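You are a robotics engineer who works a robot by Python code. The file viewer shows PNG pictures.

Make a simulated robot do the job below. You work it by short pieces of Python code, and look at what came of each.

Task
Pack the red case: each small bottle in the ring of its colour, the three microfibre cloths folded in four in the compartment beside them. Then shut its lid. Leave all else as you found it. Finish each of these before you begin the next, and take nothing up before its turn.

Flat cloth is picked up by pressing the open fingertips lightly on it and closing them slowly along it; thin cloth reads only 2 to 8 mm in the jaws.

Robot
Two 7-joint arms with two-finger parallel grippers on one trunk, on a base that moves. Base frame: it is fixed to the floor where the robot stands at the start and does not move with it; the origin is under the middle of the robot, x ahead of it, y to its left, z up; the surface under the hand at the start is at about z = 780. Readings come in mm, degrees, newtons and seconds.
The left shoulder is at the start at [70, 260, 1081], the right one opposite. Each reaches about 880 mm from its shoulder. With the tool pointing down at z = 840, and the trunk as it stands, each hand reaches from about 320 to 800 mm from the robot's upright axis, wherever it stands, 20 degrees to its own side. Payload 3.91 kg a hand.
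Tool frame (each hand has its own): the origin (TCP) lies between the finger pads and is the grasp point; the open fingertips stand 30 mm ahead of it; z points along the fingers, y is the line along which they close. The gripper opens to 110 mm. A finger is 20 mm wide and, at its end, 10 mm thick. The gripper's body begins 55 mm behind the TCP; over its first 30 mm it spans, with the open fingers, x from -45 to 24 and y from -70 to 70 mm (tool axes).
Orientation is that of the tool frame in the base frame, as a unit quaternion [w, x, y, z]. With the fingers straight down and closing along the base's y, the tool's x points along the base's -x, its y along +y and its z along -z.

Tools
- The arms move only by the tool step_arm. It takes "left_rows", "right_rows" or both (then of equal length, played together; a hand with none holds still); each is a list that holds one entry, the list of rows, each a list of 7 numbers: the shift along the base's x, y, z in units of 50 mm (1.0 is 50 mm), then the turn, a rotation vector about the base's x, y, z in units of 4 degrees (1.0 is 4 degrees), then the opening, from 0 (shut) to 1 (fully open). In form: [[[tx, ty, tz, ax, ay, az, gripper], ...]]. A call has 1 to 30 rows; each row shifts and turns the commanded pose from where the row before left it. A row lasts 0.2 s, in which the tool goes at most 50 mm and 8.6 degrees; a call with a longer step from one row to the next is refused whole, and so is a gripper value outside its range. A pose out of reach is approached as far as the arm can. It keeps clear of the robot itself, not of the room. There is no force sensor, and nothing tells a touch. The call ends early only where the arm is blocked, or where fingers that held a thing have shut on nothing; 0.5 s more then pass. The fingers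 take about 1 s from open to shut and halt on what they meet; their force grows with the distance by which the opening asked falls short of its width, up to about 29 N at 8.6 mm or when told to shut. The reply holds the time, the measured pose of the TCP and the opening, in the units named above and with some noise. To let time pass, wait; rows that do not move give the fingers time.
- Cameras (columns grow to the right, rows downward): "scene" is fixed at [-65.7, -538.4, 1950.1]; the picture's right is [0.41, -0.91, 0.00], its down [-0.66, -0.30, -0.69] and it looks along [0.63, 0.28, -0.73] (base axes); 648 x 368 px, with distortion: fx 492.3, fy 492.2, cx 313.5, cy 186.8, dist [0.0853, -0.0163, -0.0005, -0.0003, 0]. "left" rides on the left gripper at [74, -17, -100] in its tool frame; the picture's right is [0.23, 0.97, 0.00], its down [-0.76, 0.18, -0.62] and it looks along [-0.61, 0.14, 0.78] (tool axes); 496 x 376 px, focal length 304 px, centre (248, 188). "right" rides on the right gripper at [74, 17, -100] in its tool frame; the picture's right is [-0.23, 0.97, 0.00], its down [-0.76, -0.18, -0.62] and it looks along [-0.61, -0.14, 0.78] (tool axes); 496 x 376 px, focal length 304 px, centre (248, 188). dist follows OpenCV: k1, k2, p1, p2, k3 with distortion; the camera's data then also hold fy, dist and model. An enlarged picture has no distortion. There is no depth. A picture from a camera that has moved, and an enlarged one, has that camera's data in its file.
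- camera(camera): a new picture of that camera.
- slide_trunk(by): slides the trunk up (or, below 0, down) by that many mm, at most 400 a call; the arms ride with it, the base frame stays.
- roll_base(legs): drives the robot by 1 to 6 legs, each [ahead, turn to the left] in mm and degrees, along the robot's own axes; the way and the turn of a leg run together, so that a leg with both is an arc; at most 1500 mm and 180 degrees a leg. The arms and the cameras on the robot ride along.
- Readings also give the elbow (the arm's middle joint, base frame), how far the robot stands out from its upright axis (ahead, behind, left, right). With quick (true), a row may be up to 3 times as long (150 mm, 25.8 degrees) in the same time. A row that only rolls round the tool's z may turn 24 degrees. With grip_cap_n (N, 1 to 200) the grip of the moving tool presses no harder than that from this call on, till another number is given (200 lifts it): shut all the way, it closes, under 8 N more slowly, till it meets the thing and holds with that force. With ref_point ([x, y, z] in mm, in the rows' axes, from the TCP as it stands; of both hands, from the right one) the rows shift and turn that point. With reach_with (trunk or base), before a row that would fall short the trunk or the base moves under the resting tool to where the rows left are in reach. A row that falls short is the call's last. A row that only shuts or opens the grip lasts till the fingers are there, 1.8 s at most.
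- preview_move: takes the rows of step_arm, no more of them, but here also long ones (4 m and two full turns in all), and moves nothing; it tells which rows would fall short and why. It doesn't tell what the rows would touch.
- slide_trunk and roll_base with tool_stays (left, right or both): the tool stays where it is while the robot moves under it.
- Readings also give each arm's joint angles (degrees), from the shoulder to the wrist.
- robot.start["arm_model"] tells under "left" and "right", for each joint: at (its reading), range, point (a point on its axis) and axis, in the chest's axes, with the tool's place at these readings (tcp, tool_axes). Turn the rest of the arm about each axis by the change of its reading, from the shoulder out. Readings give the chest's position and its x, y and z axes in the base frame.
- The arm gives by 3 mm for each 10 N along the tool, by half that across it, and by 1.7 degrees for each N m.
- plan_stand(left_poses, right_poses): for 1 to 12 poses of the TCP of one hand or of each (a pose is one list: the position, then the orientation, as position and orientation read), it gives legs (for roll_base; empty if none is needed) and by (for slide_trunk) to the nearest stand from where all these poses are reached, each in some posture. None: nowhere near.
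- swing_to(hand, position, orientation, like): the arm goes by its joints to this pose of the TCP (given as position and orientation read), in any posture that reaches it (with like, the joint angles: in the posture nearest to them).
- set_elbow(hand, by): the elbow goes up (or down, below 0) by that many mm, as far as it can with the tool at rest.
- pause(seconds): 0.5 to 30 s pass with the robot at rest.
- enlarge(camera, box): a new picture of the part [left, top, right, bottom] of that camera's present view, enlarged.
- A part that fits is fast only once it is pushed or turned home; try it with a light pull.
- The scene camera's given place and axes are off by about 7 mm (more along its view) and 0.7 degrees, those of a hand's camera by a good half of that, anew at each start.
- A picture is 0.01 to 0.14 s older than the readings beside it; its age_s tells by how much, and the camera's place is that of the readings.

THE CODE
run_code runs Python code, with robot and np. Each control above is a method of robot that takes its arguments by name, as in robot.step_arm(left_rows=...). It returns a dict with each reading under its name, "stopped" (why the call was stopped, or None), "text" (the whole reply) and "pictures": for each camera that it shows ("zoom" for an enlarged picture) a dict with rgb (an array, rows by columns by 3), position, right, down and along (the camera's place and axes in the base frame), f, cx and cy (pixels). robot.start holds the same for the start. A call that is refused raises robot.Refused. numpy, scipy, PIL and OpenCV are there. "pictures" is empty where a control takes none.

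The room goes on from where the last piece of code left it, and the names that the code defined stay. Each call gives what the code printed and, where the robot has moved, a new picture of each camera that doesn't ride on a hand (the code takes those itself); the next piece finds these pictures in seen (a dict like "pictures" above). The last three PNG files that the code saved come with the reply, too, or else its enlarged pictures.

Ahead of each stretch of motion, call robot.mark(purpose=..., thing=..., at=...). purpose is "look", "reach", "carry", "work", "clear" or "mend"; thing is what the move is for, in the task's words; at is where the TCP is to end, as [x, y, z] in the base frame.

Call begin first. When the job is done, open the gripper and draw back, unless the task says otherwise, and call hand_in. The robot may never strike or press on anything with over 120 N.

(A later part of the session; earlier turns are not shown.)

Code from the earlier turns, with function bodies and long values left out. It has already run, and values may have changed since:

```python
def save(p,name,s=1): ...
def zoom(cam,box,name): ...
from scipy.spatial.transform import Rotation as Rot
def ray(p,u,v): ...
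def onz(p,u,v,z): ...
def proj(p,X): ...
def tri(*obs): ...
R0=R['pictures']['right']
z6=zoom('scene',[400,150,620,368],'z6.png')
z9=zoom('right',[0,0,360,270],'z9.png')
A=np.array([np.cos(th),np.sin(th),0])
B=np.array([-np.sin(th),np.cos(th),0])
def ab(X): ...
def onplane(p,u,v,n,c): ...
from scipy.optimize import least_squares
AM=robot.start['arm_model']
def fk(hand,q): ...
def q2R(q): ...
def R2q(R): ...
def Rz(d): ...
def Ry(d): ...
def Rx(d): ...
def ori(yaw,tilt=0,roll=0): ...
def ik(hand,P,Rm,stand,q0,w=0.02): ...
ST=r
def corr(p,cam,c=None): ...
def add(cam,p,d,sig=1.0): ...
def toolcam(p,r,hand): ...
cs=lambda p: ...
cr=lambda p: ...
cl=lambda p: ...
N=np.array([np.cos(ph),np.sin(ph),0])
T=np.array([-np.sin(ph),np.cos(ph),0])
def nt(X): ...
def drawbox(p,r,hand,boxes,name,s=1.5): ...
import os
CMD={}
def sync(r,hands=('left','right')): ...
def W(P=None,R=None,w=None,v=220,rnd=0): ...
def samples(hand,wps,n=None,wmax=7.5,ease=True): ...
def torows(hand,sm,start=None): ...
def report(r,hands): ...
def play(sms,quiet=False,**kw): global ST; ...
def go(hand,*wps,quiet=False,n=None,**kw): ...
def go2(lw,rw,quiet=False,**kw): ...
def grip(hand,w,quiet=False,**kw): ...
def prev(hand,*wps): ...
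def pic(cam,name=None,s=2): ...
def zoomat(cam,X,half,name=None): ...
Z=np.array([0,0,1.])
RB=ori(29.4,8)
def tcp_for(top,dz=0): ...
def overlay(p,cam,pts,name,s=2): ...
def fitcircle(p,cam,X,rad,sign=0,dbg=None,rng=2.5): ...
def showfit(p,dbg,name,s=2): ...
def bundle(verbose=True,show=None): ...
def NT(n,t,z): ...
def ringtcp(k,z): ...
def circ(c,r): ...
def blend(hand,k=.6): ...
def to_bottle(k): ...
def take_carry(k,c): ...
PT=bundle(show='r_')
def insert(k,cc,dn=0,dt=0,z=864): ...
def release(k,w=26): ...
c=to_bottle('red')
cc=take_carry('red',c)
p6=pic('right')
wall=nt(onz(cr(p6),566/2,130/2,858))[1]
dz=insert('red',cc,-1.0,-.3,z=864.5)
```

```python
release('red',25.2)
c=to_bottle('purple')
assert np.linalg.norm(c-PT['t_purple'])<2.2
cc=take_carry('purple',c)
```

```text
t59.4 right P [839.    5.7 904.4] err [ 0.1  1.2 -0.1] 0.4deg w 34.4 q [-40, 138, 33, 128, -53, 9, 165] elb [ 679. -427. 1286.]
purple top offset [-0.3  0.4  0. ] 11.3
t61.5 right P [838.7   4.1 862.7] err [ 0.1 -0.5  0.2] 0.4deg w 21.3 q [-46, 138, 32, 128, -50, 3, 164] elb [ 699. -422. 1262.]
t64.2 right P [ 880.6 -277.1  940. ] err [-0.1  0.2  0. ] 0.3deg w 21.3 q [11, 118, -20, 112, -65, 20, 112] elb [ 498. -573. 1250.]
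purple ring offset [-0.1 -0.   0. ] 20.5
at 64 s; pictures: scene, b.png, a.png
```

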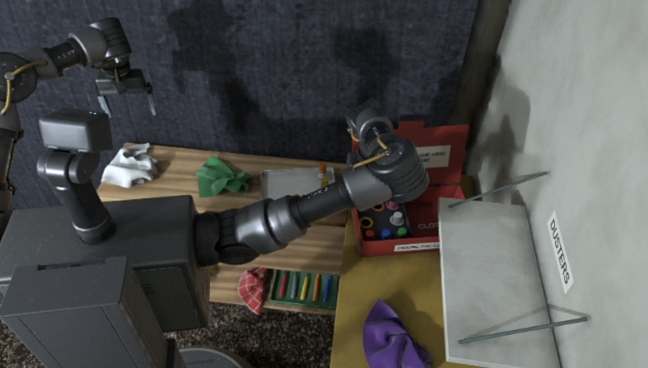

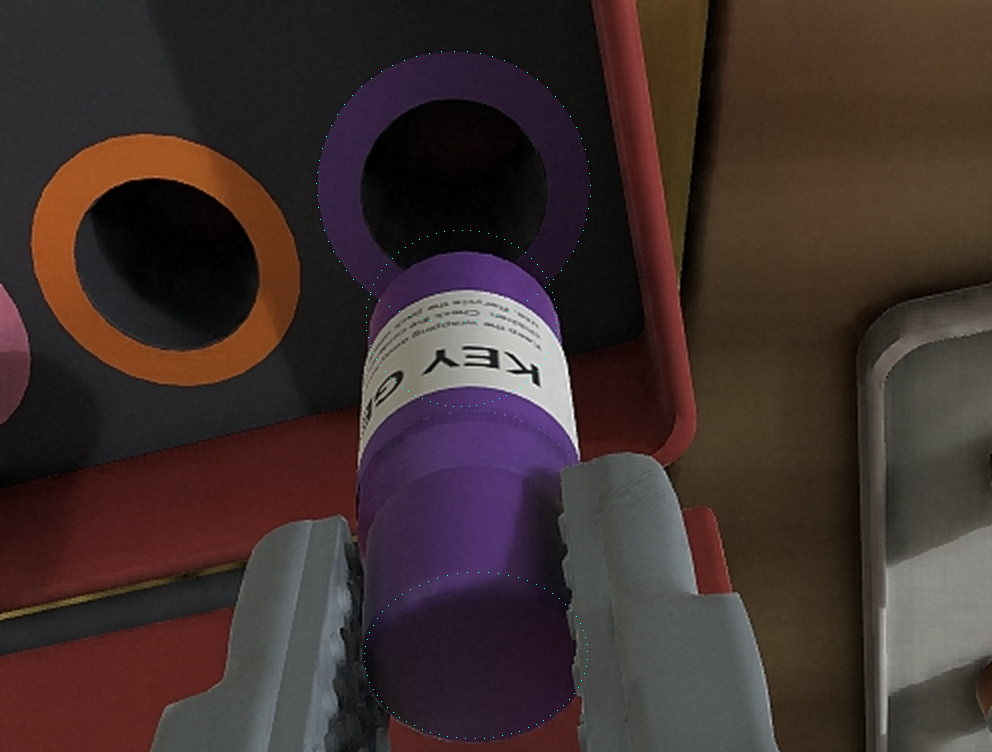

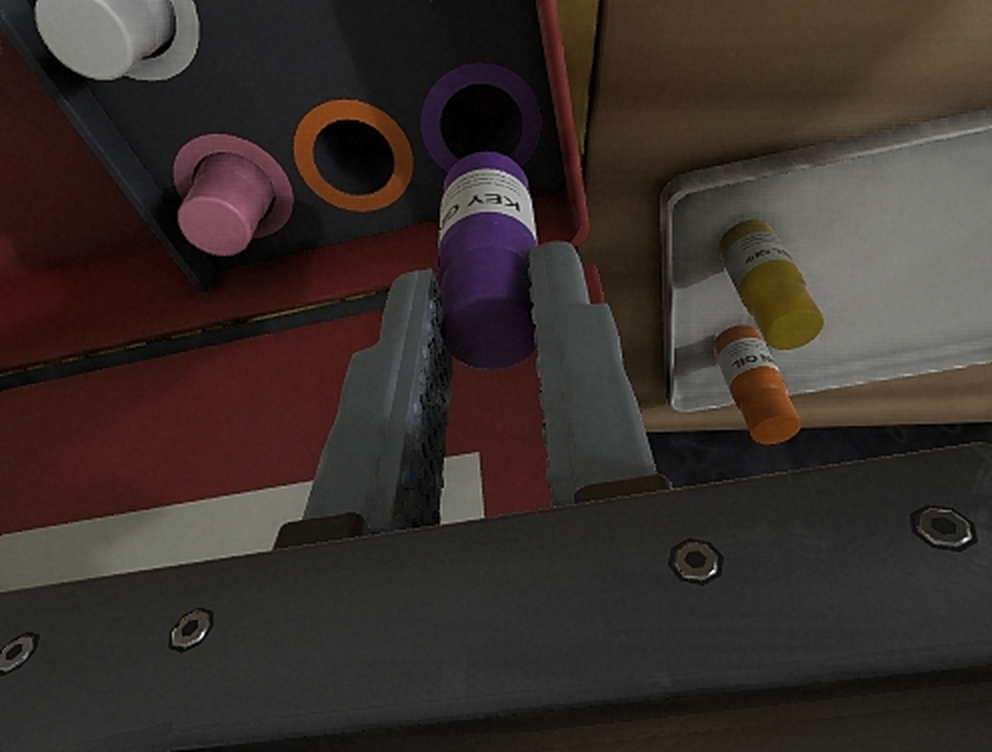

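```python
dz=insert('purple',cc,-1.2,-.4,z=864.5);print(dz)
def cur_stand(r=None):
    r=r or ST;c=r['chest position'];return (c[0],c[1],np.degrees(np.arctan2(r['chest axes'][0][1],r['chest axes'][0][0])),c[2])
def axes(hand,q):
    m=AM[hand];R=np.eye(3);out=[]
    for i in range(7):
        ax=np.array(m['axis'][i]);ax=ax/np.linalg.norm(ax);out.append(R@ax);R=R@Rot.from_rotvec(ax*np.radians(q[i]-m['at'][i])).as_matrix()
    return np.array(out)
lid=NT(722,-644,1045)
for k,q0 in (('yellow',[-34,120,18,113,-54,9,133]),('orange',[-42,129,19,100,-47,16,131])):
    for dz_ in (0,42,97):
        qq,e,pts=ik('right',tcp_for(PT['t_'+k],dz_),RB,cur_stand(),q0);ax=axes('right',qq)@Rz(cur_stand()[2]).T
        d=lid-pts[4];h=d@ax[4];f=(pts[3]-pts[4]);f/=np.linalg.norm(f)
        print(k,dz_,qq,'J5',nt(pts[4]),'axis',nt(ax[4]*10),'lid along axis %.0f radial %.0f'%(h,np.linalg.norm(d-h*ax[4])),'forearm dist %.0f at %.0f'%(np.linalg.norm(d-(d@f)*f),d@f),'J6',nt(pts[5]))
```

```text
t66.3 right P [ 880.7 -278.7  864.4] err [ 0.9 -0.4 -0.1] 0.3deg w 21.3 q [10, 110, -26, 112, -62, 10, 111] elb [ 513. -590. 1202.]
-0.10000000000002274
yellow 0 [-33.8 119.4  16.5 113.3 -55.3   8.8 132.4] J5 [ 685.5 -560.4 1125.3] axis [ 6.4 -7.3  2.4] lid along axis 65 radial 103 forearm dist 117 at -32 J6 [ 704.1 -569.2 1050.5]
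yellow 42 [-27.6 120.8  16.4 113.3 -59.4  13.8 132.3] J5 [ 681.3 -555.5 1165.4] axis [ 6.1 -7.2  3.3] lid along axis 49 radial 147 forearm dist 149 at -42 J6 [ 704.1 -569.2 1092.5]
yellow 97 [-21.  123.5  16.9 111.7 -63.9  20.7 131.3] J5 [ 676.  -548.6 1216.8] axis [ 5.6 -7.   4.4] lid along axis 18 radial 201 forearm dist 197 at -46 J6 [ 704.1 -569.2 1147.5]
orange 0 [-43.4 128.8  18.3 100.5 -47.5  16.  131.7] J5 [ 744.6 -554.2 1122.5] axis [ 6.  -7.2  3.6] lid along axis 23 radial 119 forearm dist 121 at 3 J6 [ 769.1 -570.1 1050.7]
orange 42 [-37.8 129.9  17.9 100.3 -51.1  20.2 131.2] J5 [ 741.5 -550.  1162.2] axis [ 5.6 -7.1  4.3] lid along axis 5 radial 151 forearm dist 151 at -9 J6 [ 769.1 -570.1 1092.7]
orange 97 [-31.6 132.3  17.5  98.7 -55.4  26.4 129.7] J5 [ 737.6 -543.6 1213.3] axis [ 5.  -6.9  5.2] lid along axis -26 radial 195 forearm dist 196 at -16 J6 [ 769.1 -570.1 1147.7]
at 66 s; pictures: scene, b.png
```

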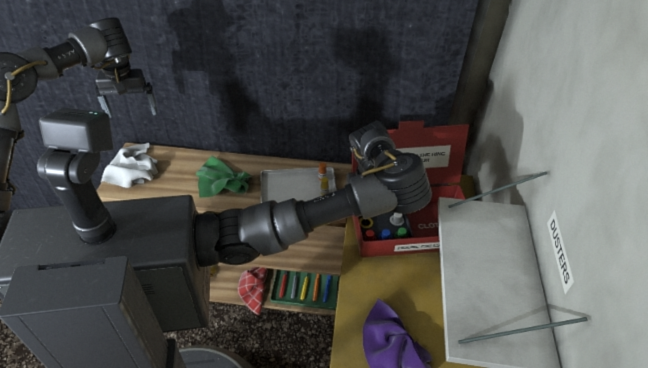

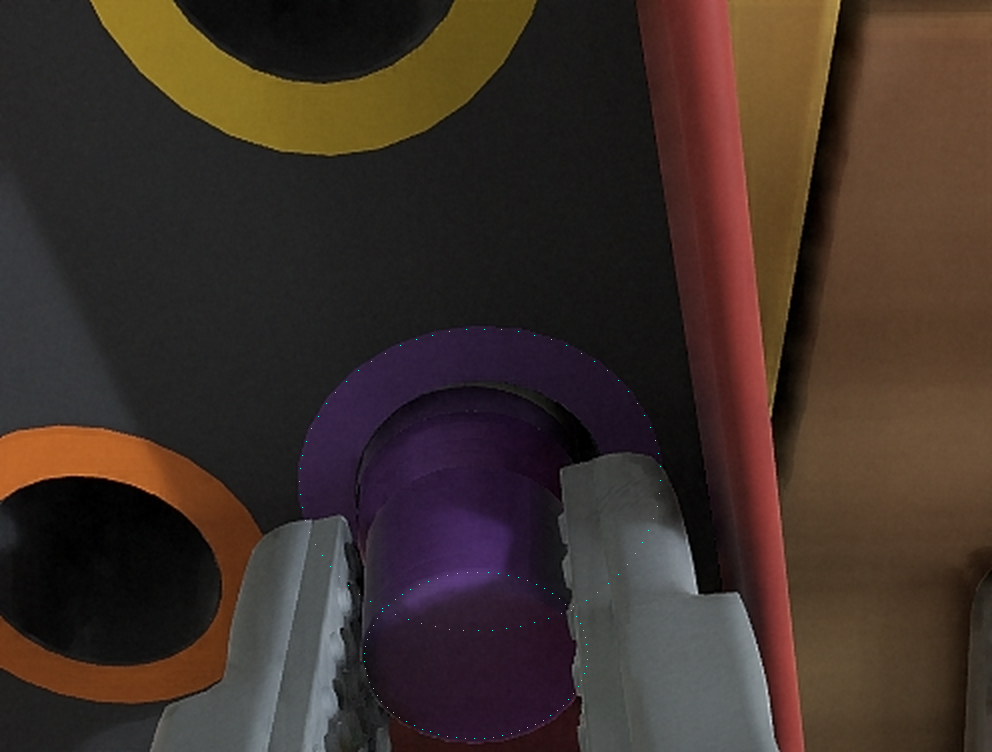

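```python
def to_bottle(k):
    g=tcp_for(PT['t_'+k]);robot.mark(purpose='reach',thing=k+' bottle',at=g.tolist())
    P=CMD['right'][0].copy();P[2]=918
    go('right',W(P,v=160,rnd=12),W(NT(625,-553,920),w=36,v=230,rnd=40),W(g+Z*42,v=200))
    blend('right')
    p=pic('right');dbg=[];uv,c,r=fitcircle(p,'right',PT['t_'+k],10.8,dbg=dbg);print(k,'top offset',nt(c-PT['t_'+k]),round(r,1));showfit(p,dbg,'a.png')
    return c
def take_carry(k,c):
    g=tcp_for((c+PT['t_'+k])/2)
    go('right',W(g,v=110),quiet=True)
    grip('right',13)
    assert 19<ST['right_width']<24
    robot.mark(purpose='carry',thing=k+' bottle',at=ringtcp(k,864).tolist())
    go('right',W(g+Z*30,v=200),W(g+Z*95+12*T-25*N,v=200,rnd=25),W(NT(625,-562,960),v=230,rnd=35),W(ringtcp(k,958),v=230,rnd=12),W(ringtcp(k,940),v=150))
    blend('right')
    zh=robot.enlarge(camera='right',box=[140,20,360,187])['pictures']['zoom'];q=cr(zh)
    uv,cc,r=fitcircle(zh,'right',PT['r_'+k],20.2,rng=2.5);print(k,'ring offset',nt(cc-PT['r_'+k]),round(r,1))
    top=np.array(ST['right_position'])+3*N-13*Z
    showfit(zh,[proj(q,circ(top,10.9)),proj(q,circ(top-66*Z,12.5)),proj(q,circ(cc,r))],'b.png');pic('right','a.png')
    return cc
release('purple',25.2)
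c=to_bottle('yellow')
assert np.linalg.norm(c-PT['t_yellow'])<2.2
cc=take_carry('yellow',c)
```

```text
t69.8 right P [ 914.8 -136.8  904. ] err [-1.   0.4 -0.4] 0.3deg w 34.4 q [-26, 124, 11, 114, -54, 15, 134] elb [ 613. -513. 1263.]
yellow top offset [-0.5 -0.5  0. ] 11.3
t71.5 right P [ 916.4 -137.8  861.9] err [ 0.7 -0.3 -0.5] 0.2deg w 21.4 q [-32, 123, 11, 114, -50, 10, 134] elb [ 629. -515. 1241.]
t73.8 right P [ 828.8 -306.9  939.8] err [ 0.7  0.1 -0.2] 0.3deg w 21.4 q [29, 121, -36, 119, -66, 19, 110] elb [ 438. -582. 1250.]
yellow ring offset [ 0.1 -0.2  0. ] 20.5
at 74 s; pictures: scene, b.png, a.png
```

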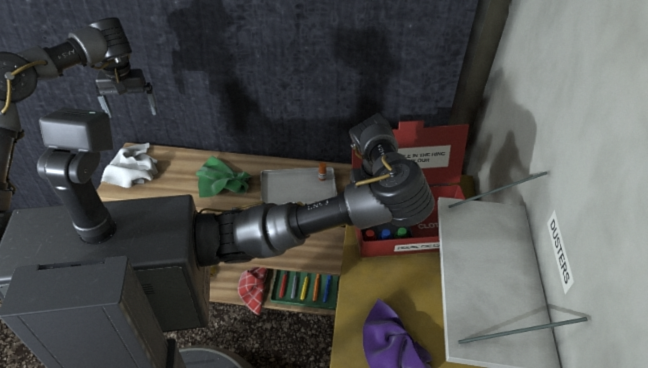

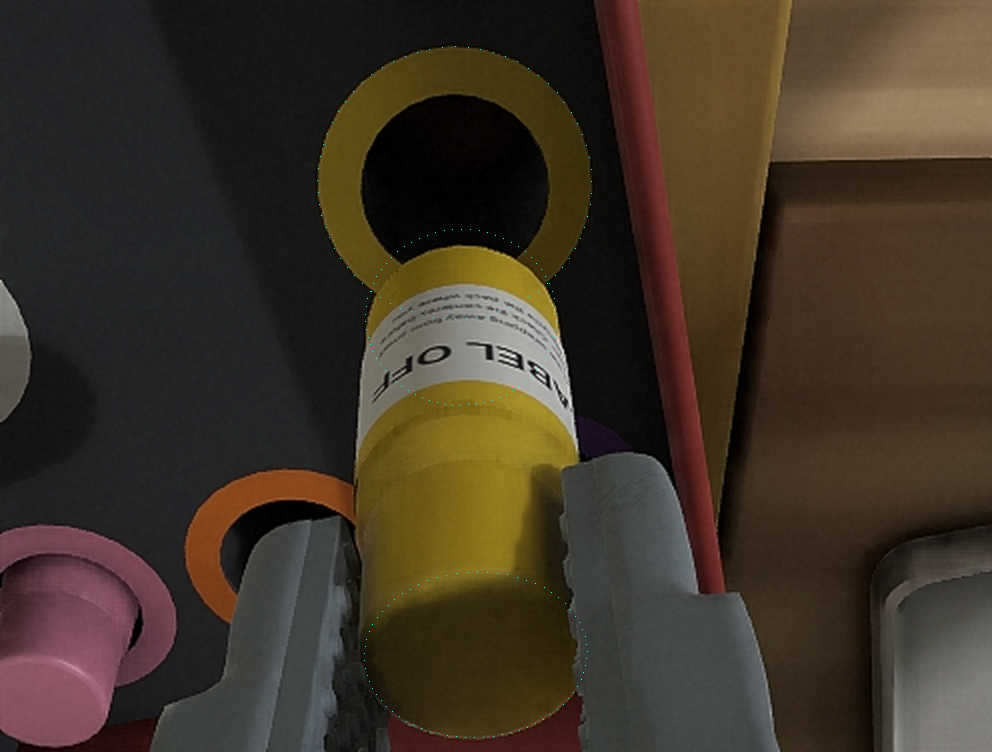

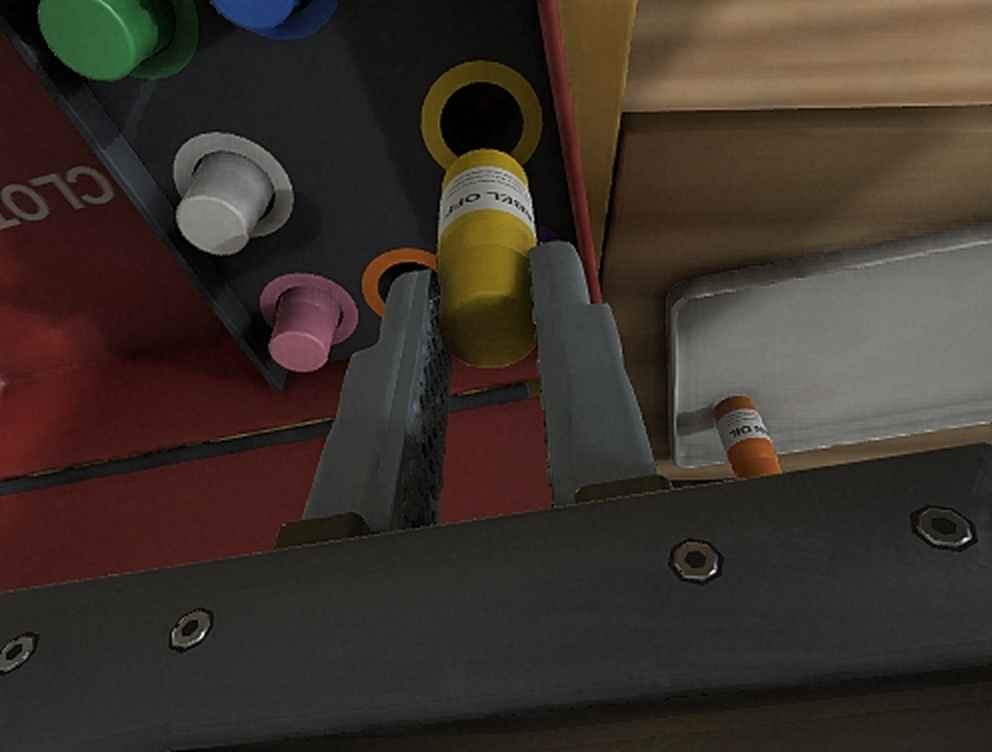

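```python
dz=insert('yellow',cc,-.5,0,z=864.5);print(dz);os.replace('b.png','c.png')
assert abs(dz)<1.2
release('yellow',25.2)
c=to_bottle('orange')
assert np.linalg.norm(c-PT['t_orange'])<2.2
cc=take_carry('orange',c)
```

```text
t75.7 right P [ 827.9 -307.7  864.5] err [ 0.1 -0.4  0. ] 0.3deg w 21.4 q [30, 115, -47, 120, -60, 9, 110] elb [ 455. -598. 1211.]
0.0
t79.3 right P [ 972.6 -105.9  903.8] err [-0.3  0.2 -0.7] 0.6deg w 35.5 q [-38, 130, 18, 100, -52, 21, 131] elb [ 661. -474. 1260.]
orange top offset [ 1.2 -0.8  0. ] 11.2
t81.0 right P [ 973.9 -106.2  862.5] err [ 0.3 -0.  -0. ] 0.6deg w 21.3 q [-44, 129, 19, 100, -48, 16, 132] elb [ 674. -475. 1239.]
t83.9 right P [ 903.3 -317.6  940. ] err [-0.2 -0.4  0. ] 0.2deg w 21.3 q [11, 117, -23, 102, -65, 22, 102] elb [ 500. -575. 1245.]
orange ring offset [0.  0.1 0. ] 20.5
at 84 s; pictures: scene, c.png, b.png, a.png
```

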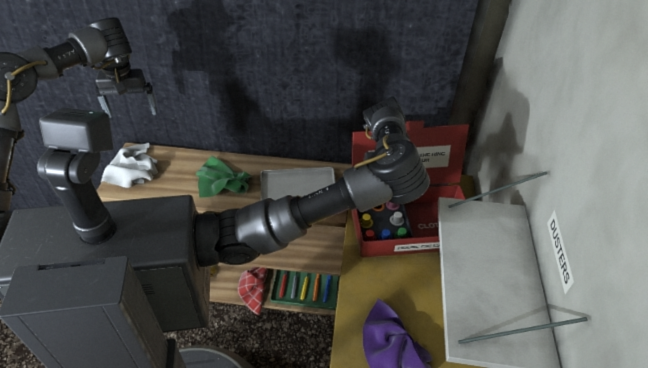

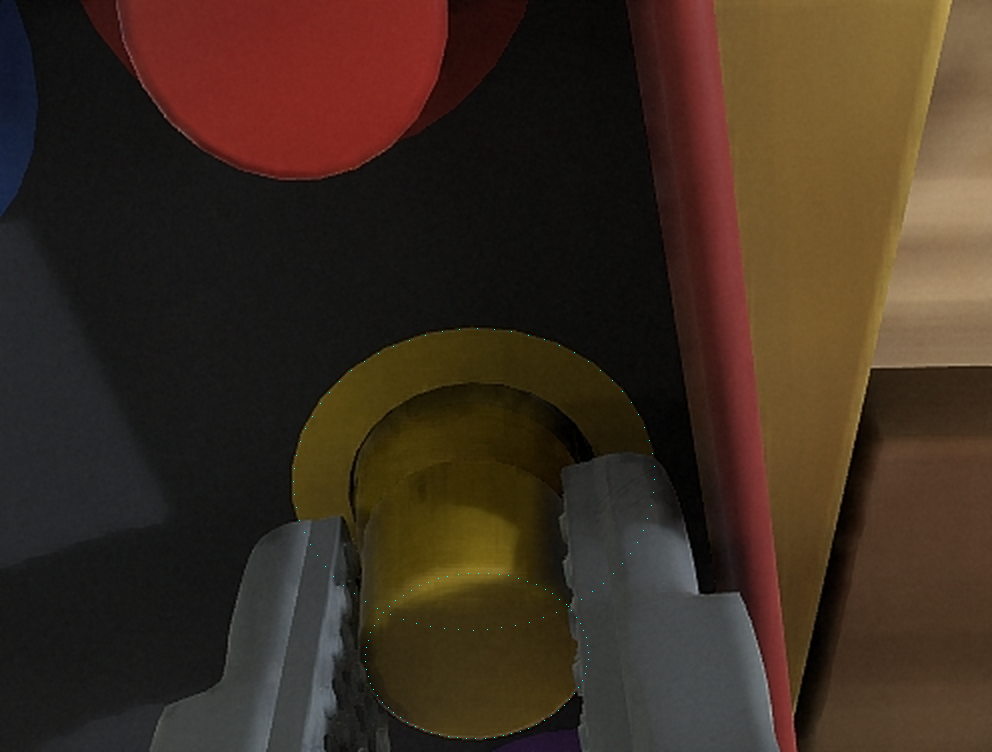

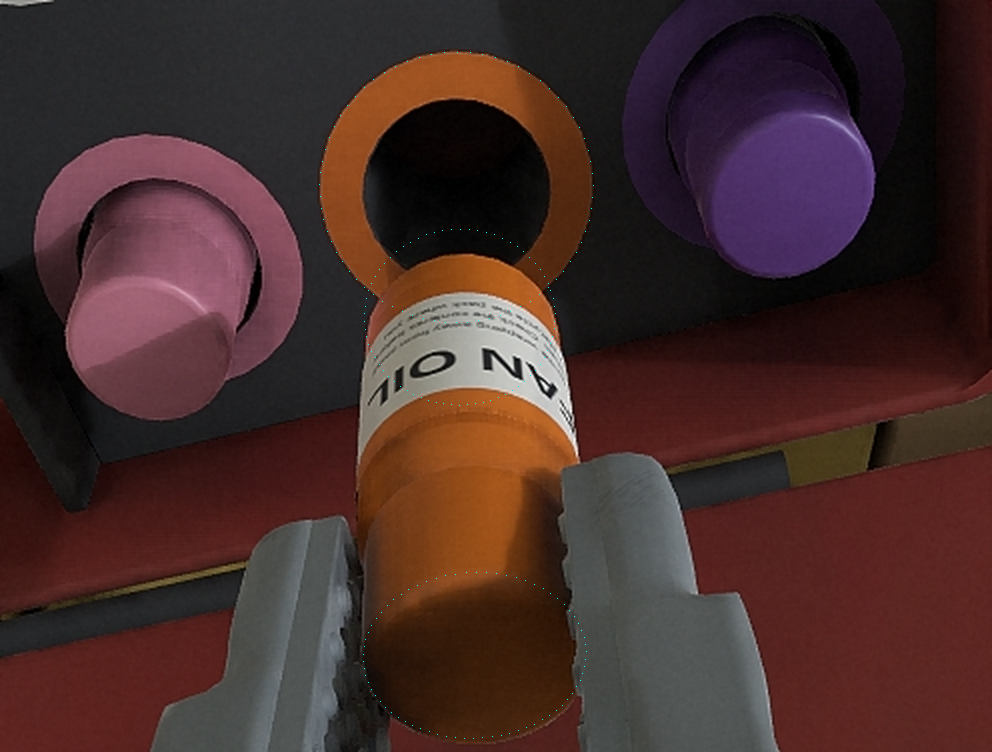

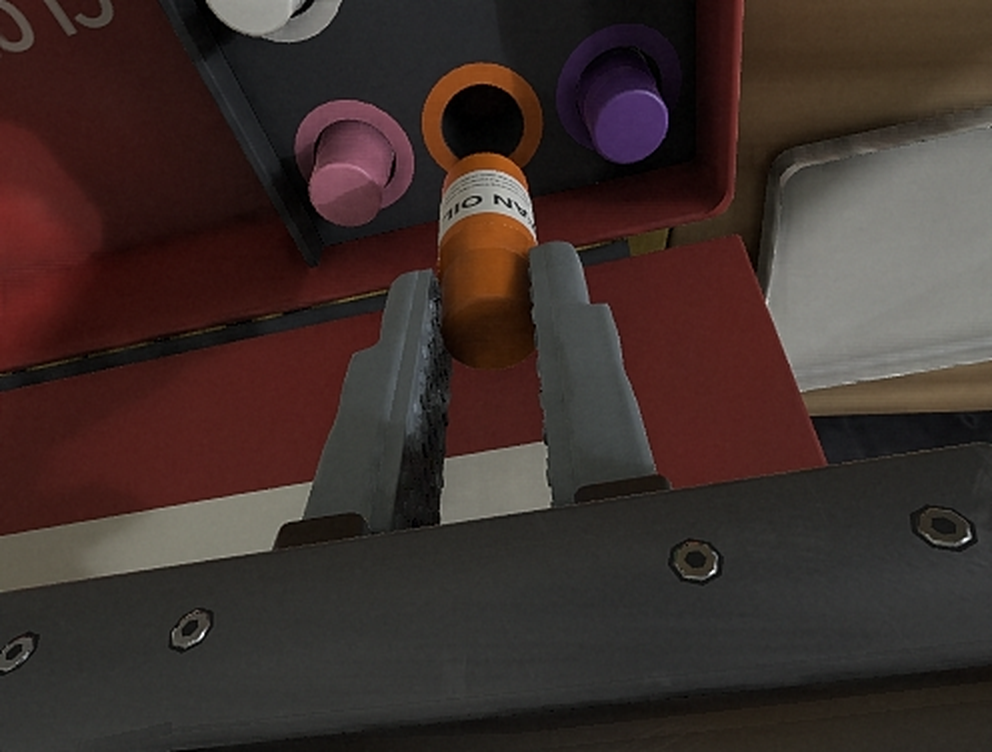

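```python
dz=insert('orange',cc,-1.5,0,z=864);print(dz);os.replace('b.png','c.png')
assert abs(dz)<1.2
grip('right',26,quiet=True)
robot.mark(purpose='clear',thing='orange bottle',at=NT(520,-700,1010).tolist())
P=CMD['right'][0].copy();P[2]=930
go('right',W(P,v=160,rnd=20),W(NT(520,-700,1010),w=60,v=200))
p7=pic('right','a.png');zr2=zoom('scene',[348,185,448,260],'b.png')
```

```text
t85.5 right P [ 902.7 -318.3  864. ] err [ 0.5 -0.4  0. ] 0.3deg w 21.3 q [11, 110, -29, 103, -61, 14, 102] elb [ 511. -592. 1198.]
0.0
t88.0 right P [ 797.6 -354.3 1009.7] err [ 0.9  0.3 -0.3] 0.5deg w 60.4 q [34, 132, -38, 115, -68, 30, 100] elb [ 382. -555. 1292.]
at 88 s; pictures: scene, c.png, a.png, b.png
```

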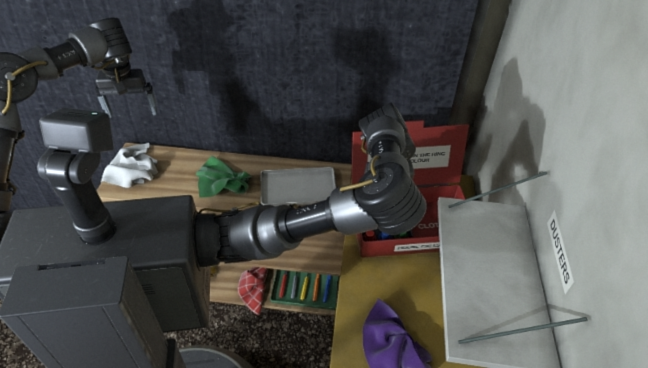

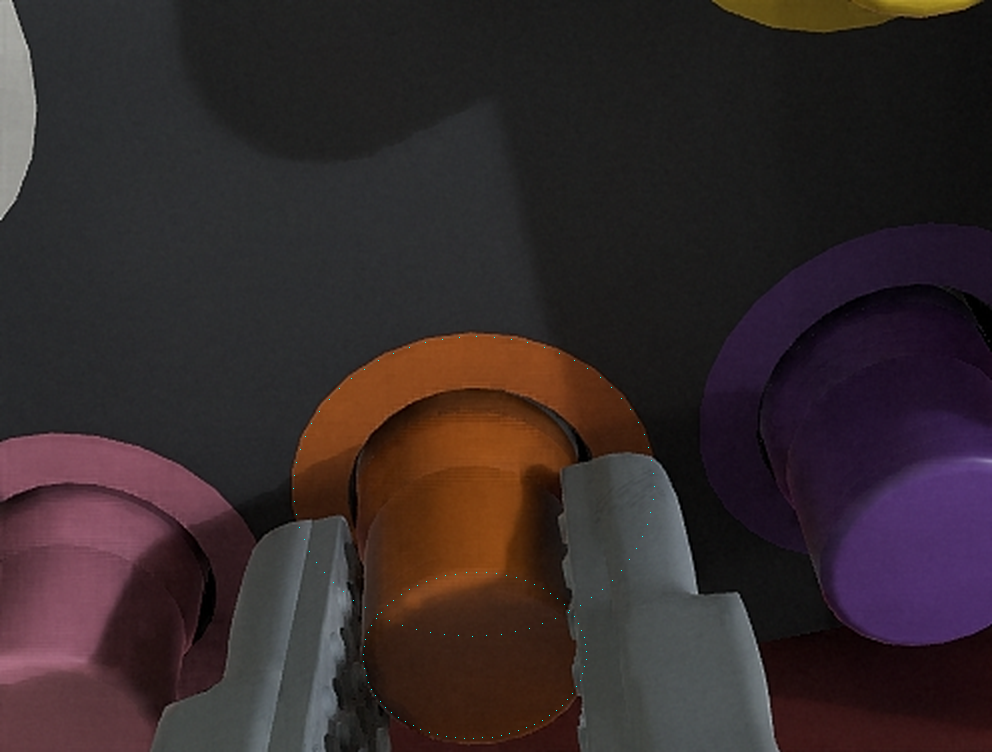

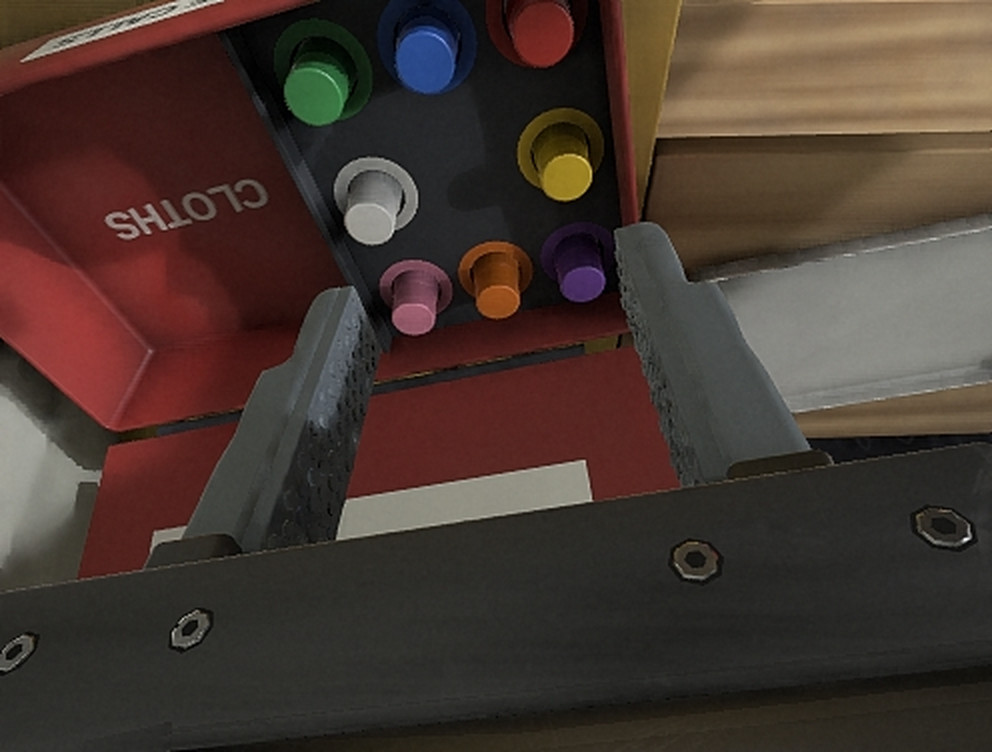

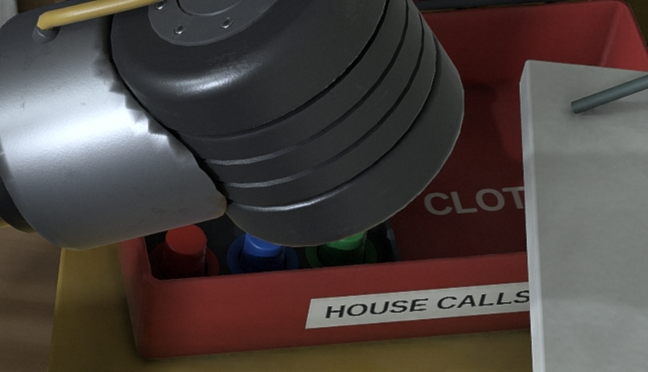

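```python
zg=zoom('scene',[180,148,270,208],'a.png');save(zg,'a.png',1.7)
zw=zoom('scene',[90,135,180,195],'b.png');save(zw,'b.png',1.7)
zwl=zoom('left',[215,20,395,185],'c.png');save(zwl,'c.png',2)
```

```text
at 88 s; pictures: a.png, b.png, c.png
```

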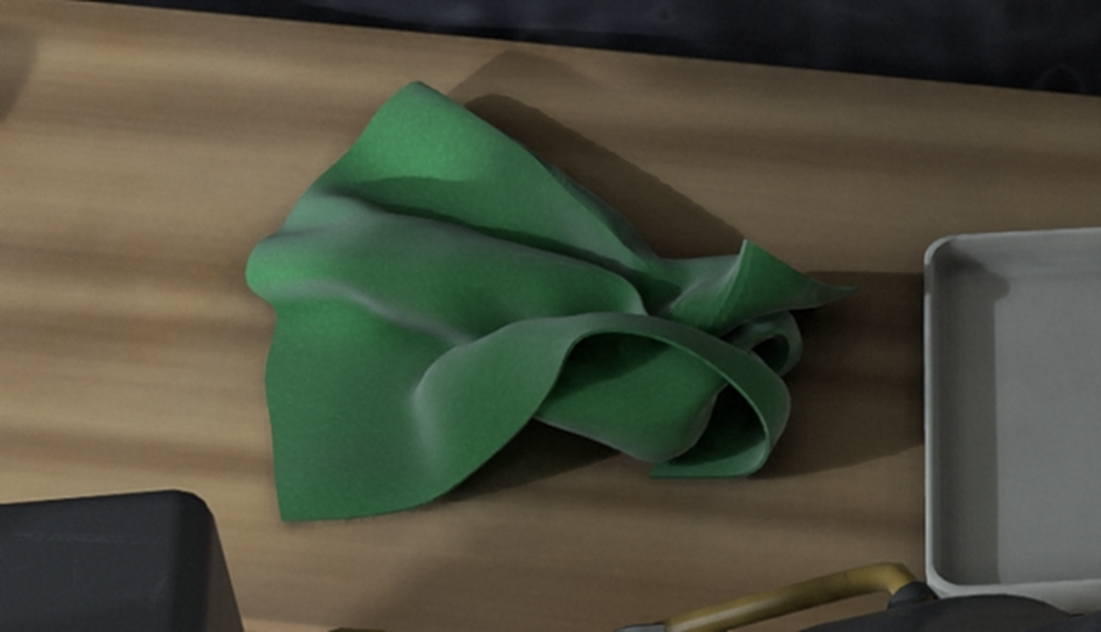

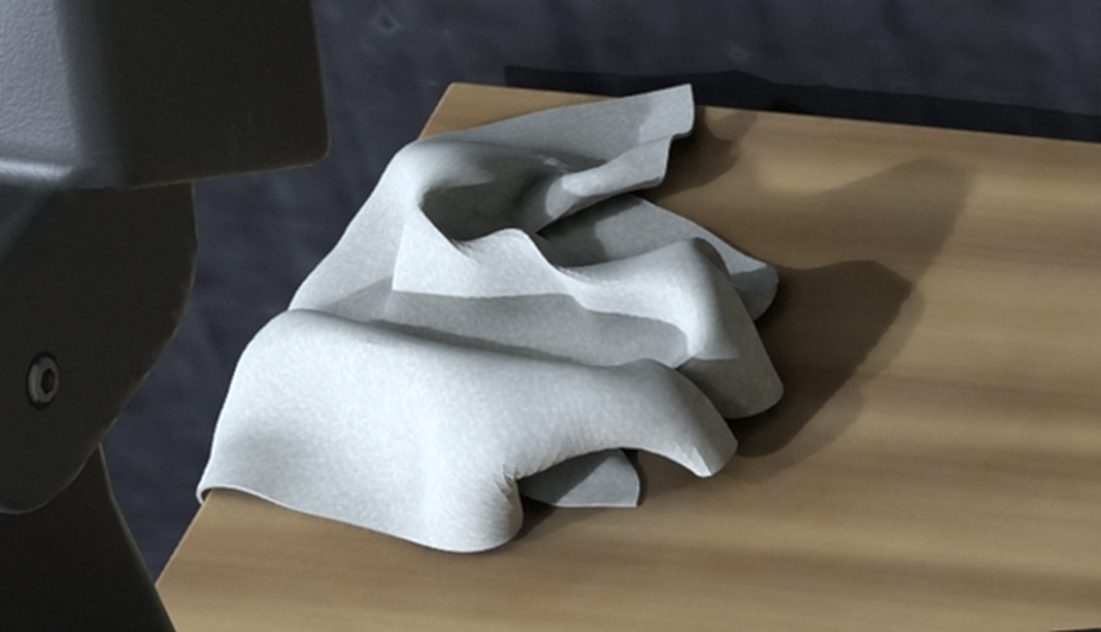

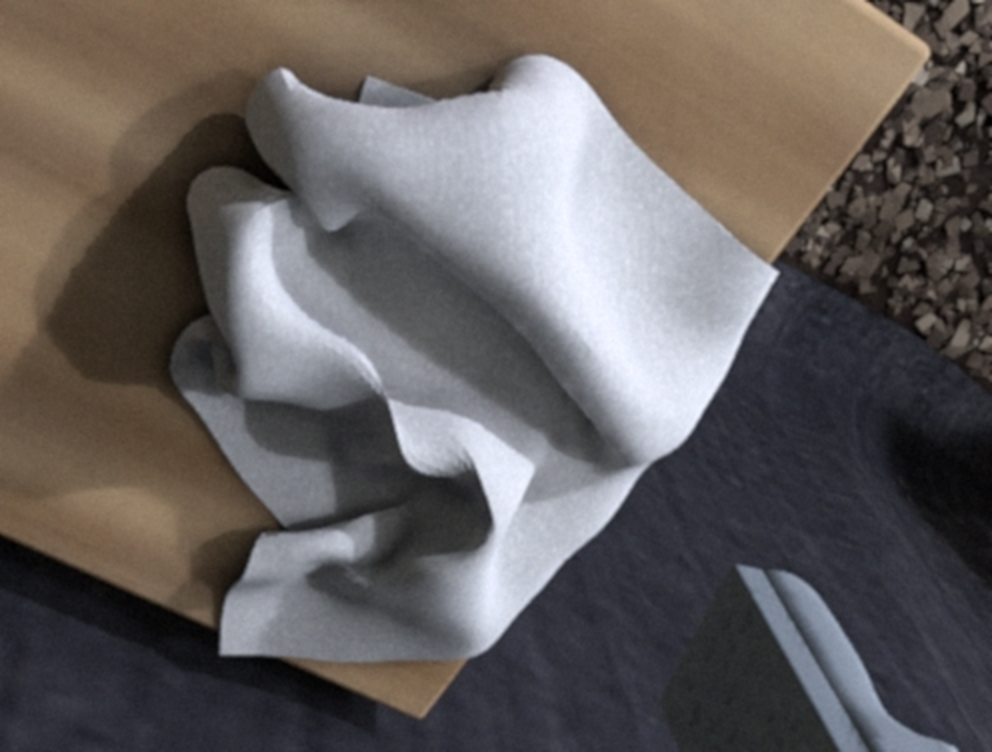

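```python
rng_=np.random.default_rng(0)
def allik(hand,P,Rm,stand,n=40):
    rg=np.array(AM[hand]['range']);out=[]
    for i in range(n):
        q0=rg[:,0]+(rg[:,1]-rg[:,0])*rng_.uniform(.05,.95,7)
        q,e,pts=ik(hand,P,Rm,stand,q0,w=.005)
        if e<1: out.append((float(np.min(np.minimum(q-rg[:,0],rg[:,1]-q))),q,pts))
    return sorted(out,key=lambda o:o[2][3][2])
for zc_ in (1081,1230):
  for P in ([460,-115,810],[600,-115,830],[430,-115,1080]):
    print('trunk',zc_,P)
    last=None
    for m,q,pts in allik('right',P,ori(90),(0,0,0,zc_),30):
        if m>3 and (last is None or np.abs(q-last).max()>12): print('   m%.0f'%m,q.round(),'elbow',pts[3].round());last=q
```

```text
trunk 1081 [460, -115, 810]
   m3 [  96.   18. -100.  111.  -81.    2.   93.] elbow [ 438. -346. 1114.]
trunk 1081 [600, -115, 830]
   m5 [  99.    9. -105.   72.  -79.   12.   63.] elbow [ 445. -292. 1130.]
trunk 1081 [430, -115, 1080]
   m12 [ 139.   17. -107.  110.  -72.   44.   93.] elbow [ 317. -343. 1357.]
trunk 1230 [460, -115, 810]
   m8 [  76.   16. -102.   98.  -76.  -15.   81.] elbow [ 429. -338. 1137.]
trunk 1230 [600, -115, 830]
   m5 [  36.   -8.  -16.   74.    9. -110.  -81.] elbow [ 311. -199.  943.]
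   m5 [  35.  -10.   -8.   74.  -10. -110.  -68.] elbow [ 309. -189.  944.]
   m4 [  36.  -12.   -2.   73.  -24. -111.  -59.] elbow [ 310. -181.  947.]
   m4 [  37.  -13.    3.   71.  -37. -111.  -50.] elbow [ 314. -175.  952.]
   m8 [ 79.   7. -99.  58. -76.  -4.  51.] elbow [ 442. -277. 1156.]
   m16 [  84.    6. -111.   62.  -68.    5.   57.] elbow [ 446. -272. 1180.]
   m10 [  94.    1. -137.   69.  -47.   19.   73.] elbow [ 449. -246. 1234.]
trunk 1230 [430, -115, 1080]
   m13 [ 119.   18. -105.  121.  -71.   21.  103.] elbow [ 397. -348. 1401.]
   m23 [ 127.   15. -117.  121.  -58.   22.  104.] elbow [ 376. -332. 1443.]
   m17 [ 135.   10. -130.  122.  -43.   24.  106.] elbow [ 349. -302. 1484.]
at 88 s; pictures: none, as the robot has not moved
```

```python
def ik3(hand,P,Rm,stand,q0,j3):
    x,y,h,zc=stand;C=Rz(h);Pc=C.T@(np.array(P,float)-[x,y,zc]);Rc=C.T@Rm
    def f(u):
        q=np.r_[u[:2],j3,u[2:]];p,R,_=fk(hand,q);return np.r_[p-Pc,200*Rot.from_matrix(R@Rc.T).as_rotvec()]
    s=least_squares(f,np.r_[q0[:2],q0[3:]],method='lm');q=np.r_[s.x[:2],j3,s.x[2:]];rg=np.array(AM[hand]['range'])
    return q,np.linalg.norm(s.fun),float(np.min(np.minimum(q-rg[:,0],rg[:,1]-q))),fk(hand,q)[2]@C.T+[x,y,zc]
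def bestik(hand,P,Rm,stand,q0=(105,15,-115,100,-65,10,80),verbose=True,tag=''):
    res=[]
    for j3 in range(-140,-69,10):
        q,e,m,pts=ik3(hand,P,Rm,stand,np.array(q0,float),j3)
        if e<1: res.append((m,q,pts))
    if not res:
        if verbose: print(tag,hand,np.round(P),'none')
        return None
    m,q,pts=max(res,key=lambda r:r[0])
    if verbose: print(tag,hand,np.round(P),'m%.0f'%m,q.round(),'elb',pts[3].round(),'ok j3',[int(r[1][2]) for r in res if r[0]>2])
    return q,pts
for zc_ in (1081,1180,1280):
    st=(0,0,0,zc_)
    for P,Rm in (([470,-115,810],ori(90)),([380,-115,810],ori(90)),([340,-115,1080],ori(90)),([630,-115,830],Ry(-20)@ori(90))): bestik('right',P,Rm,st,tag=zc_)
    for P,Rm in (([690,380,830],ori(103)),([690,380,1090],ori(103)),([690,380,830],ori(13)),([690,380,830],ori(-77)),([560,350,830],ori(103))): bestik('left',P,Rm,st,tag=zc_)
```

```text
1081 right [ 470 -115  810] m24 [ 109.   13. -120.  111.  -60.    8.   95.] elb [ 429. -320. 1187.] ok j3 [-140, -130, -120, -110, -100]
1081 right [ 380 -115  810] m14 [ 104.   15. -110.  130.  -69.    0.  113.] elb [ 435. -327. 1161.] ok j3 [-140, -130, -120, -110, -100]
1081 right [ 340 -115 1080] m16 [ 145.   21. -100.  128.  -62.   46.  114.] elb [ 283. -366. 1377.] ok j3 [-130, -120, -110, -100, -90]
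1081 right [ 630 -115  830] m25 [ 106.   11. -120.   88.  -59.   -3.   77.] elb [ 436. -304. 1172.] ok j3 [-140, -130, -120, -110, -100]
1081 left [690 380 830] m7 [ 100.   16. -140.   35.  -67.   43. -142.] elb [ 438.  343. 1121.] ok j3 [-140]
1081 left [ 690  380 1090] none
1081 left [690 380 830] m7 [ 100.   16. -140.   35.  -67.   43.  127.] elb [ 438.  343. 1121.] ok j3 [-140]
1081 left [690 380 830] m7 [ 100.   16. -140.   35.  -67.   43.   37.] elb [ 438.  343. 1121.] ok j3 [-140]
1081 left [560 350 830] m17 [ 113.   37. -130.   93.  -63.   17. -113.] elb [ 371.  468. 1185.] ok j3 [-140, -130, -120, -110]
1180 right [ 470 -115  810] m23 [  94.   13. -120.  104.  -61.   -3.   89.] elb [ 445. -317. 1192.] ok j3 [-140, -130, -120, -110, -100]
1180 right [ 380 -115  810] m21 [  93.   12. -120.  122.  -63.  -12.  106.] elb [ 446. -311. 1186.] ok j3 [-140, -130, -120, -110]
1180 right [ 340 -115 1080] m7 [ 152.    9. -130.  137.  -30.   27.  120.] elb [ 265. -292. 1504.] ok j3 [-140, -130, -120, -110, -100, -90]
1180 right [ 630 -115  830] m27 [  94.   10. -120.   82.  -55.  -11.   72.] elb [ 447. -300. 1191.] ok j3 [-140, -130, -120, -110, -100, -90, -80]
1180 left [690 380 830] m7 [  86.   12. -140.   22.  -62.   44. -144.] elb [ 442.  319. 1133.] ok j3 [-140]
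1180 left [ 690  380 1090] none
1180 left [690 380 830] m7 [  86.   12. -140.   22.  -62.   44.  126.] elb [ 442.  319. 1133.] ok j3 [-140]
1180 left [690 380 830] m7 [  86.   12. -140.   22.  -62.   44.   36.] elb [ 442.  319. 1133.] ok j3 [-140]
1180 left [560 350 830] m20 [  96.   38. -120.   86.  -64.    6. -119.] elb [ 384.  473. 1196.] ok j3 [-140, -130, -120, -110, -100]
1280 right [ 470 -115  810] m26 [  80.   12. -120.   91.  -58.  -10.   79.] elb [ 438. -310. 1202.] ok j3 [-140, -130, -120, -110, -100, -90]
1280 right [ 380 -115  810] m22 [  78.   13. -120.  109.  -62.  -22.   94.] elb [ 433. -317. 1184.] ok j3 [-140, -130, -120, -110, -100]
1280 right [ 340 -115 1080] m5 [ 140.   -2. -140.  139.  -23.    7.  121.] elb [ 330. -228. 1555.] ok j3 [-140, -130, -120, -110, -100, -90]
1280 right [ 630 -115  830] m30 [  77.   10. -110.   69.  -54.  -21.   57.] elb [ 435. -299. 1185.] ok j3 [-140, -130, -120, -110, -100, -90, -80, -70]
1280 left [690 380 830] none
1280 left [ 690  380 1090] none
1280 left [690 380 830] none
1280 left [690 380 830] none
1280 left [560 350 830] m27 [  83.   35. -120.   76.  -56.    3. -124.] elb [ 393.  453. 1226.] ok j3 [-140, -130, -120, -110, -100, -90, -80]
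at 88 s; pictures: none, as the robot has not moved
```

```python
zbse=zoom('scene',[130,280,340,368],'a.png')
zp=zoom('scene',[345,290,450,368],'b.png');save(zp,'b.png',1.6)
save(z9,'c.png',2)
print(ST['text'])
```

```text
t: 88.0
left_position: [741.4, 379.1, 1091.8]
left_orientation: [0.0, -0.266, 0.964, -0.001]
left_width: 110.0
left_joint angles: [134.5, -8.3, -122.8, 64.2, -77.1, 56.0, 155.6]
left_elbow: [483.0, 407.0, 1328.0]
right_position: [797.6, -354.3, 1009.7]
right_orientation: [0.064, -0.251, 0.966, 0.017]
right_width: 60.4
right_joint angles: [33.5, 131.8, -38.3, 115.3, -68.1, 30.5, 99.8]
right_elbow: [525.0, -423.0, 1292.0]
right joints allow a turn about the tool's z of: [70.0, -270.0]
trunk travel left (down, up): [-591.0, 349.0]
robot x, y, heading: [278.9, 77.2, 30.6]
stands out: [610.0, 280.0, 320.0, 690.0]
chest position: [278.1, 74.9, 1080.3]
chest axes: [[0.8598, 0.5107, -0.0004], [-0.5107, 0.8598, 0.0005], [0.0006, -0.0002, 1.0]]
at 88 s; pictures: a.png, b.png, c.png
```

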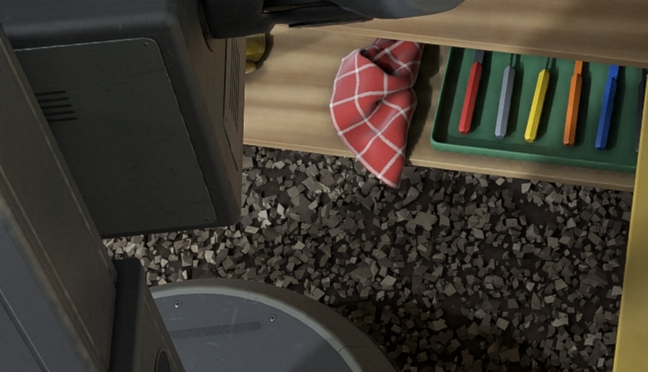

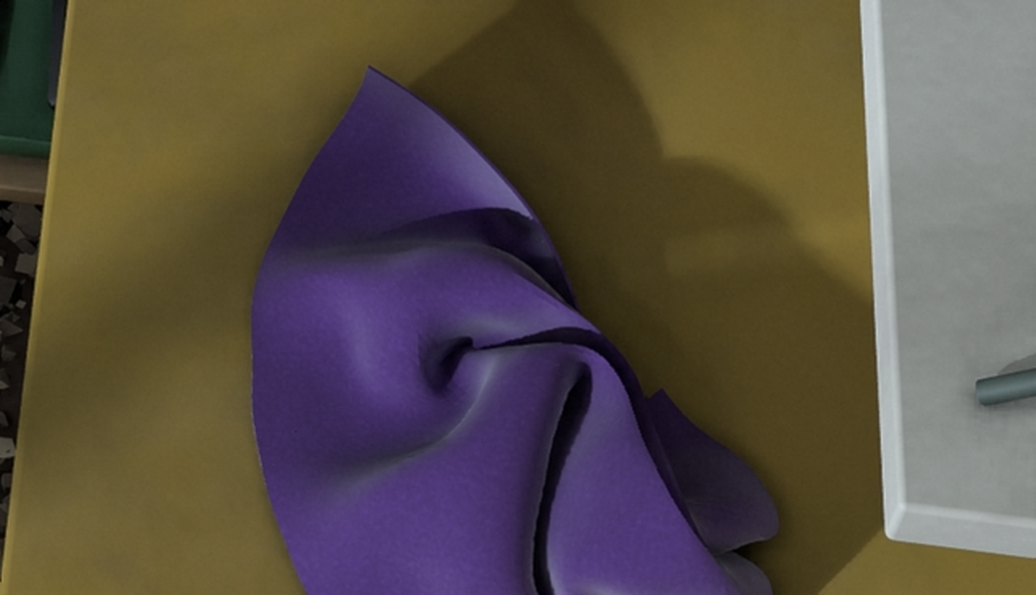

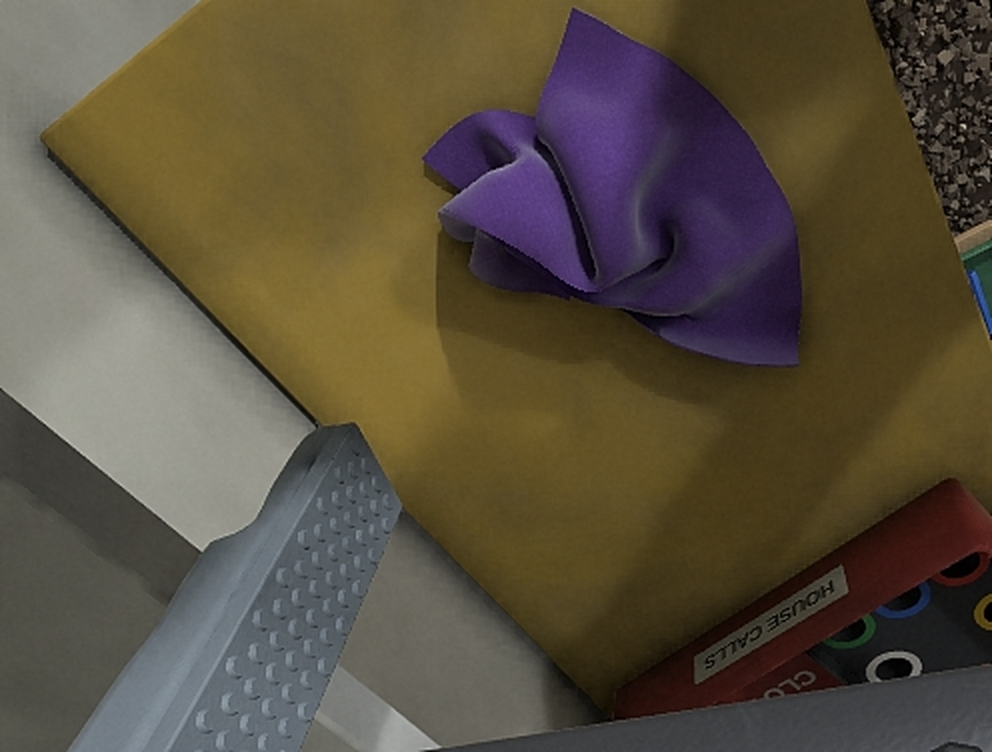

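```python
for z in (150,250,300,350): print(z,[round(np.linalg.norm(onz(cs(zbse),u,v,z)[:2]-[278.9,77.2])) for u,v in [(150,287),(230,280),(330,310),(395,370)]])
print('table left edge',[ab(onz(cs(zp),u/1.6,v/1.6,780)) for u,v in [(68,0),(2,560)]],[ab(onz(cr(R0),u/2,v/2,780)) for u,v in [(634,0),(795,445)]])
print('table near end',[ab(onz(cr(z9),u/2,v/2,780)) for u,v in [(42,138),(205,0)]],'wall side',ab(onz(cr(z9),610/2,712/2,780)))
print('P1',ab(PT['pc']),'P2',ab(onz(cr(z9),574/2,9/2,782)))
arc=np.array([onz(cr(z9),u/2,v/2,782) for u,v in [(574,9),(640,48),(700,92),(750,148),(790,208),(802,270),(798,365)]]);print([ab(x) for x in arc],np.linalg.norm(np.diff(arc,axis=0),axis=1).sum())
print('other',[tri((cs(zp),a/1.6,b/1.6),(cr(z9),c_/2,d_/2)) for (a,b),(c_,d_) in [((472,347),(668,256)),((583,365),(596,288)),((663,390),(570,298))]])
for bw in (-868,-875,-880):
    X=onplane(cs(z6),449,95,B,bw);print(bw,ab(X),'front top corners',ab(onz(cs(z6),303,82,X[2])),ab(onz(cs(zp),905/1.6,507/1.6,X[2])),'lower corner',ab(onplane(cs(zp),888/1.6,538/1.6,B,ab(onz(cs(zp),905/1.6,507/1.6,X[2]))[1])))
```

```text
150 [296, 292, 287, 284]
250 [243, 246, 257, 269]
300 [217, 224, 244, 264]
350 [191, 204, 233, 261]
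table left edge [array([ 500.5, -471.5,  780. ]), array([ 295.9, -470.4,  780. ])] [array([ 329.1, -467.3,  780. ]), array([ 796.9, -470.6,  780. ])]
table near end [array([ 172.9, -861.8,  780. ]), array([ 172.6, -740.1,  780. ])] wall side [ 709.3 -861.5  780. ]
P1 [ 485.8 -577.7  783.3] P2 [ 261.8 -591.4  782. ]
[array([ 261.8, -591.4,  782. ]), array([ 291.1, -573. ,  782. ]), array([ 322.5, -557.2,  782. ]), array([ 358.5, -547.6,  782. ]), array([ 396.7, -542.8,  782. ]), array([ 431.5, -551.8,  782. ]), array([ 485.1, -579.2,  782. ])] 241.68243590500674
other [(array([ 548.4, -478.6,  776.7]), [0.8, 0.8]), (array([ 542.2, -515.7,  809.5]), [1.7, 1.7]), (array([ 559.9, -540.4,  776. ]), [0.6, 0.6])]
-868 [ 565.7 -868.  1112.8] front top corners [ 563.9 -680.6 1112.8] [ 189.4 -680.5 1112.8] lower corner [ 190.8 -680.5 1093.2]
-875 [ 580.4 -875.  1097.1] front top corners [ 578.6 -684.1 1097.1] [ 197.  -683.9 1097.1] lower corner [ 198.5 -683.9 1077.1]
-880 [ 591.  -880.  1085.8] front top corners [ 589.1 -686.5 1085.8] [ 202.5 -686.4 1085.8] lower corner [ 203.9 -686.4 1065.6]
at 88 s; pictures: none, as the robot has not moved
```

```python
def AB(a,b,z): return A*a+B*b+Z*z
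x,y,h,zc_=cur_stand();st=(x,y,h,zc_+120)
def rob(P,st): return Rz(st[2])@np.array(P,float)+[st[0],st[1],0]
Pr=rob([460,-125,1130],st);Rr=ori(h+90)
qr,pts=bestik('right',Pr,Rr,st)
qr,e,m,pts=ik3('right',Pr,Rr,st,qr,-112);print(qr,m)
q0=np.array(ST['right_joint angles'])
for s in np.linspace(0,1,11):
    p,R,pts=fk('right',q0+(qr-q0)*s);C=Rz(h);o=np.array([x,y,st[3]])
    print(round(s,1),'tcp',ab(C@p+o).round(),'rob',p.round(),'elbow',ab(C@pts[3]+o).round(),'toolz',(R[:,2]*10).round())
print('lid',ab(NT(722,-644,1045)),ab(NT(722,-975,1045)))
```

```text
right [ 737.  202. 1130.] m26 [ 137.   15. -120.  112.  -58.   36.   95.] elb [ 736.  -41. 1463.] ok j3 [-140, -130, -120, -110, -100]
[ 132.2   17.3 -112.   111.2  -67.3   34.4   93. ] 16.672911943578825
0.0 tcp [ 663. -567. 1130.] rob [ 227. -634.  -70.] elbow [ 383. -556. 1412.] toolz [  1.  -0. -10.]
0.1 tcp [ 685. -529. 1069.] rob [ 258. -603. -131.] elbow [ 402. -595. 1340.] toolz [  2.   2. -10.]
0.2 tcp [ 717. -470. 1027.] rob [ 303. -553. -174.] elbow [ 442. -614. 1275.] toolz [ 2.  4. -9.]
0.3 tcp [ 750. -397. 1005.] rob [ 353. -490. -195.] elbow [ 499. -613. 1224.] toolz [ 2.  5. -8.]
0.4 tcp [ 776. -318. 1004.] rob [ 398. -420. -196.] elbow [ 565. -593. 1196.] toolz [ 1.  6. -8.]
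0.5 tcp [ 792. -239. 1018.] rob [ 432. -347. -182.] elbow [ 632. -557. 1192.] toolz [ 0.  7. -7.]
0.6 tcp [ 795. -168. 1040.] rob [ 453. -279. -160.] elbow [ 690. -508. 1214.] toolz [-1.  6. -8.]
0.7 tcp [ 789. -109. 1065.] rob [ 462. -220. -136.] elbow [ 732. -450. 1257.] toolz [-1.  5. -8.]
0.8 tcp [ 779.  -64. 1088.] rob [ 462. -174. -113.] elbow [ 751. -387. 1315.] toolz [-2.  4. -9.]
0.9 tcp [ 769.  -33. 1109.] rob [ 460. -142.  -92.] elbow [ 745. -322. 1379.] toolz [ -1.   2. -10.]
1.0 tcp [ 765.  -17. 1130.] rob [ 460. -125.  -70.] elbow [ 713. -257. 1440.] toolz [  0.   0. -10.]
lid [ 846.7 -468.  1045. ] [ 920.1 -790.8 1045. ]
at 88 s; pictures: none, as the robot has not moved
```

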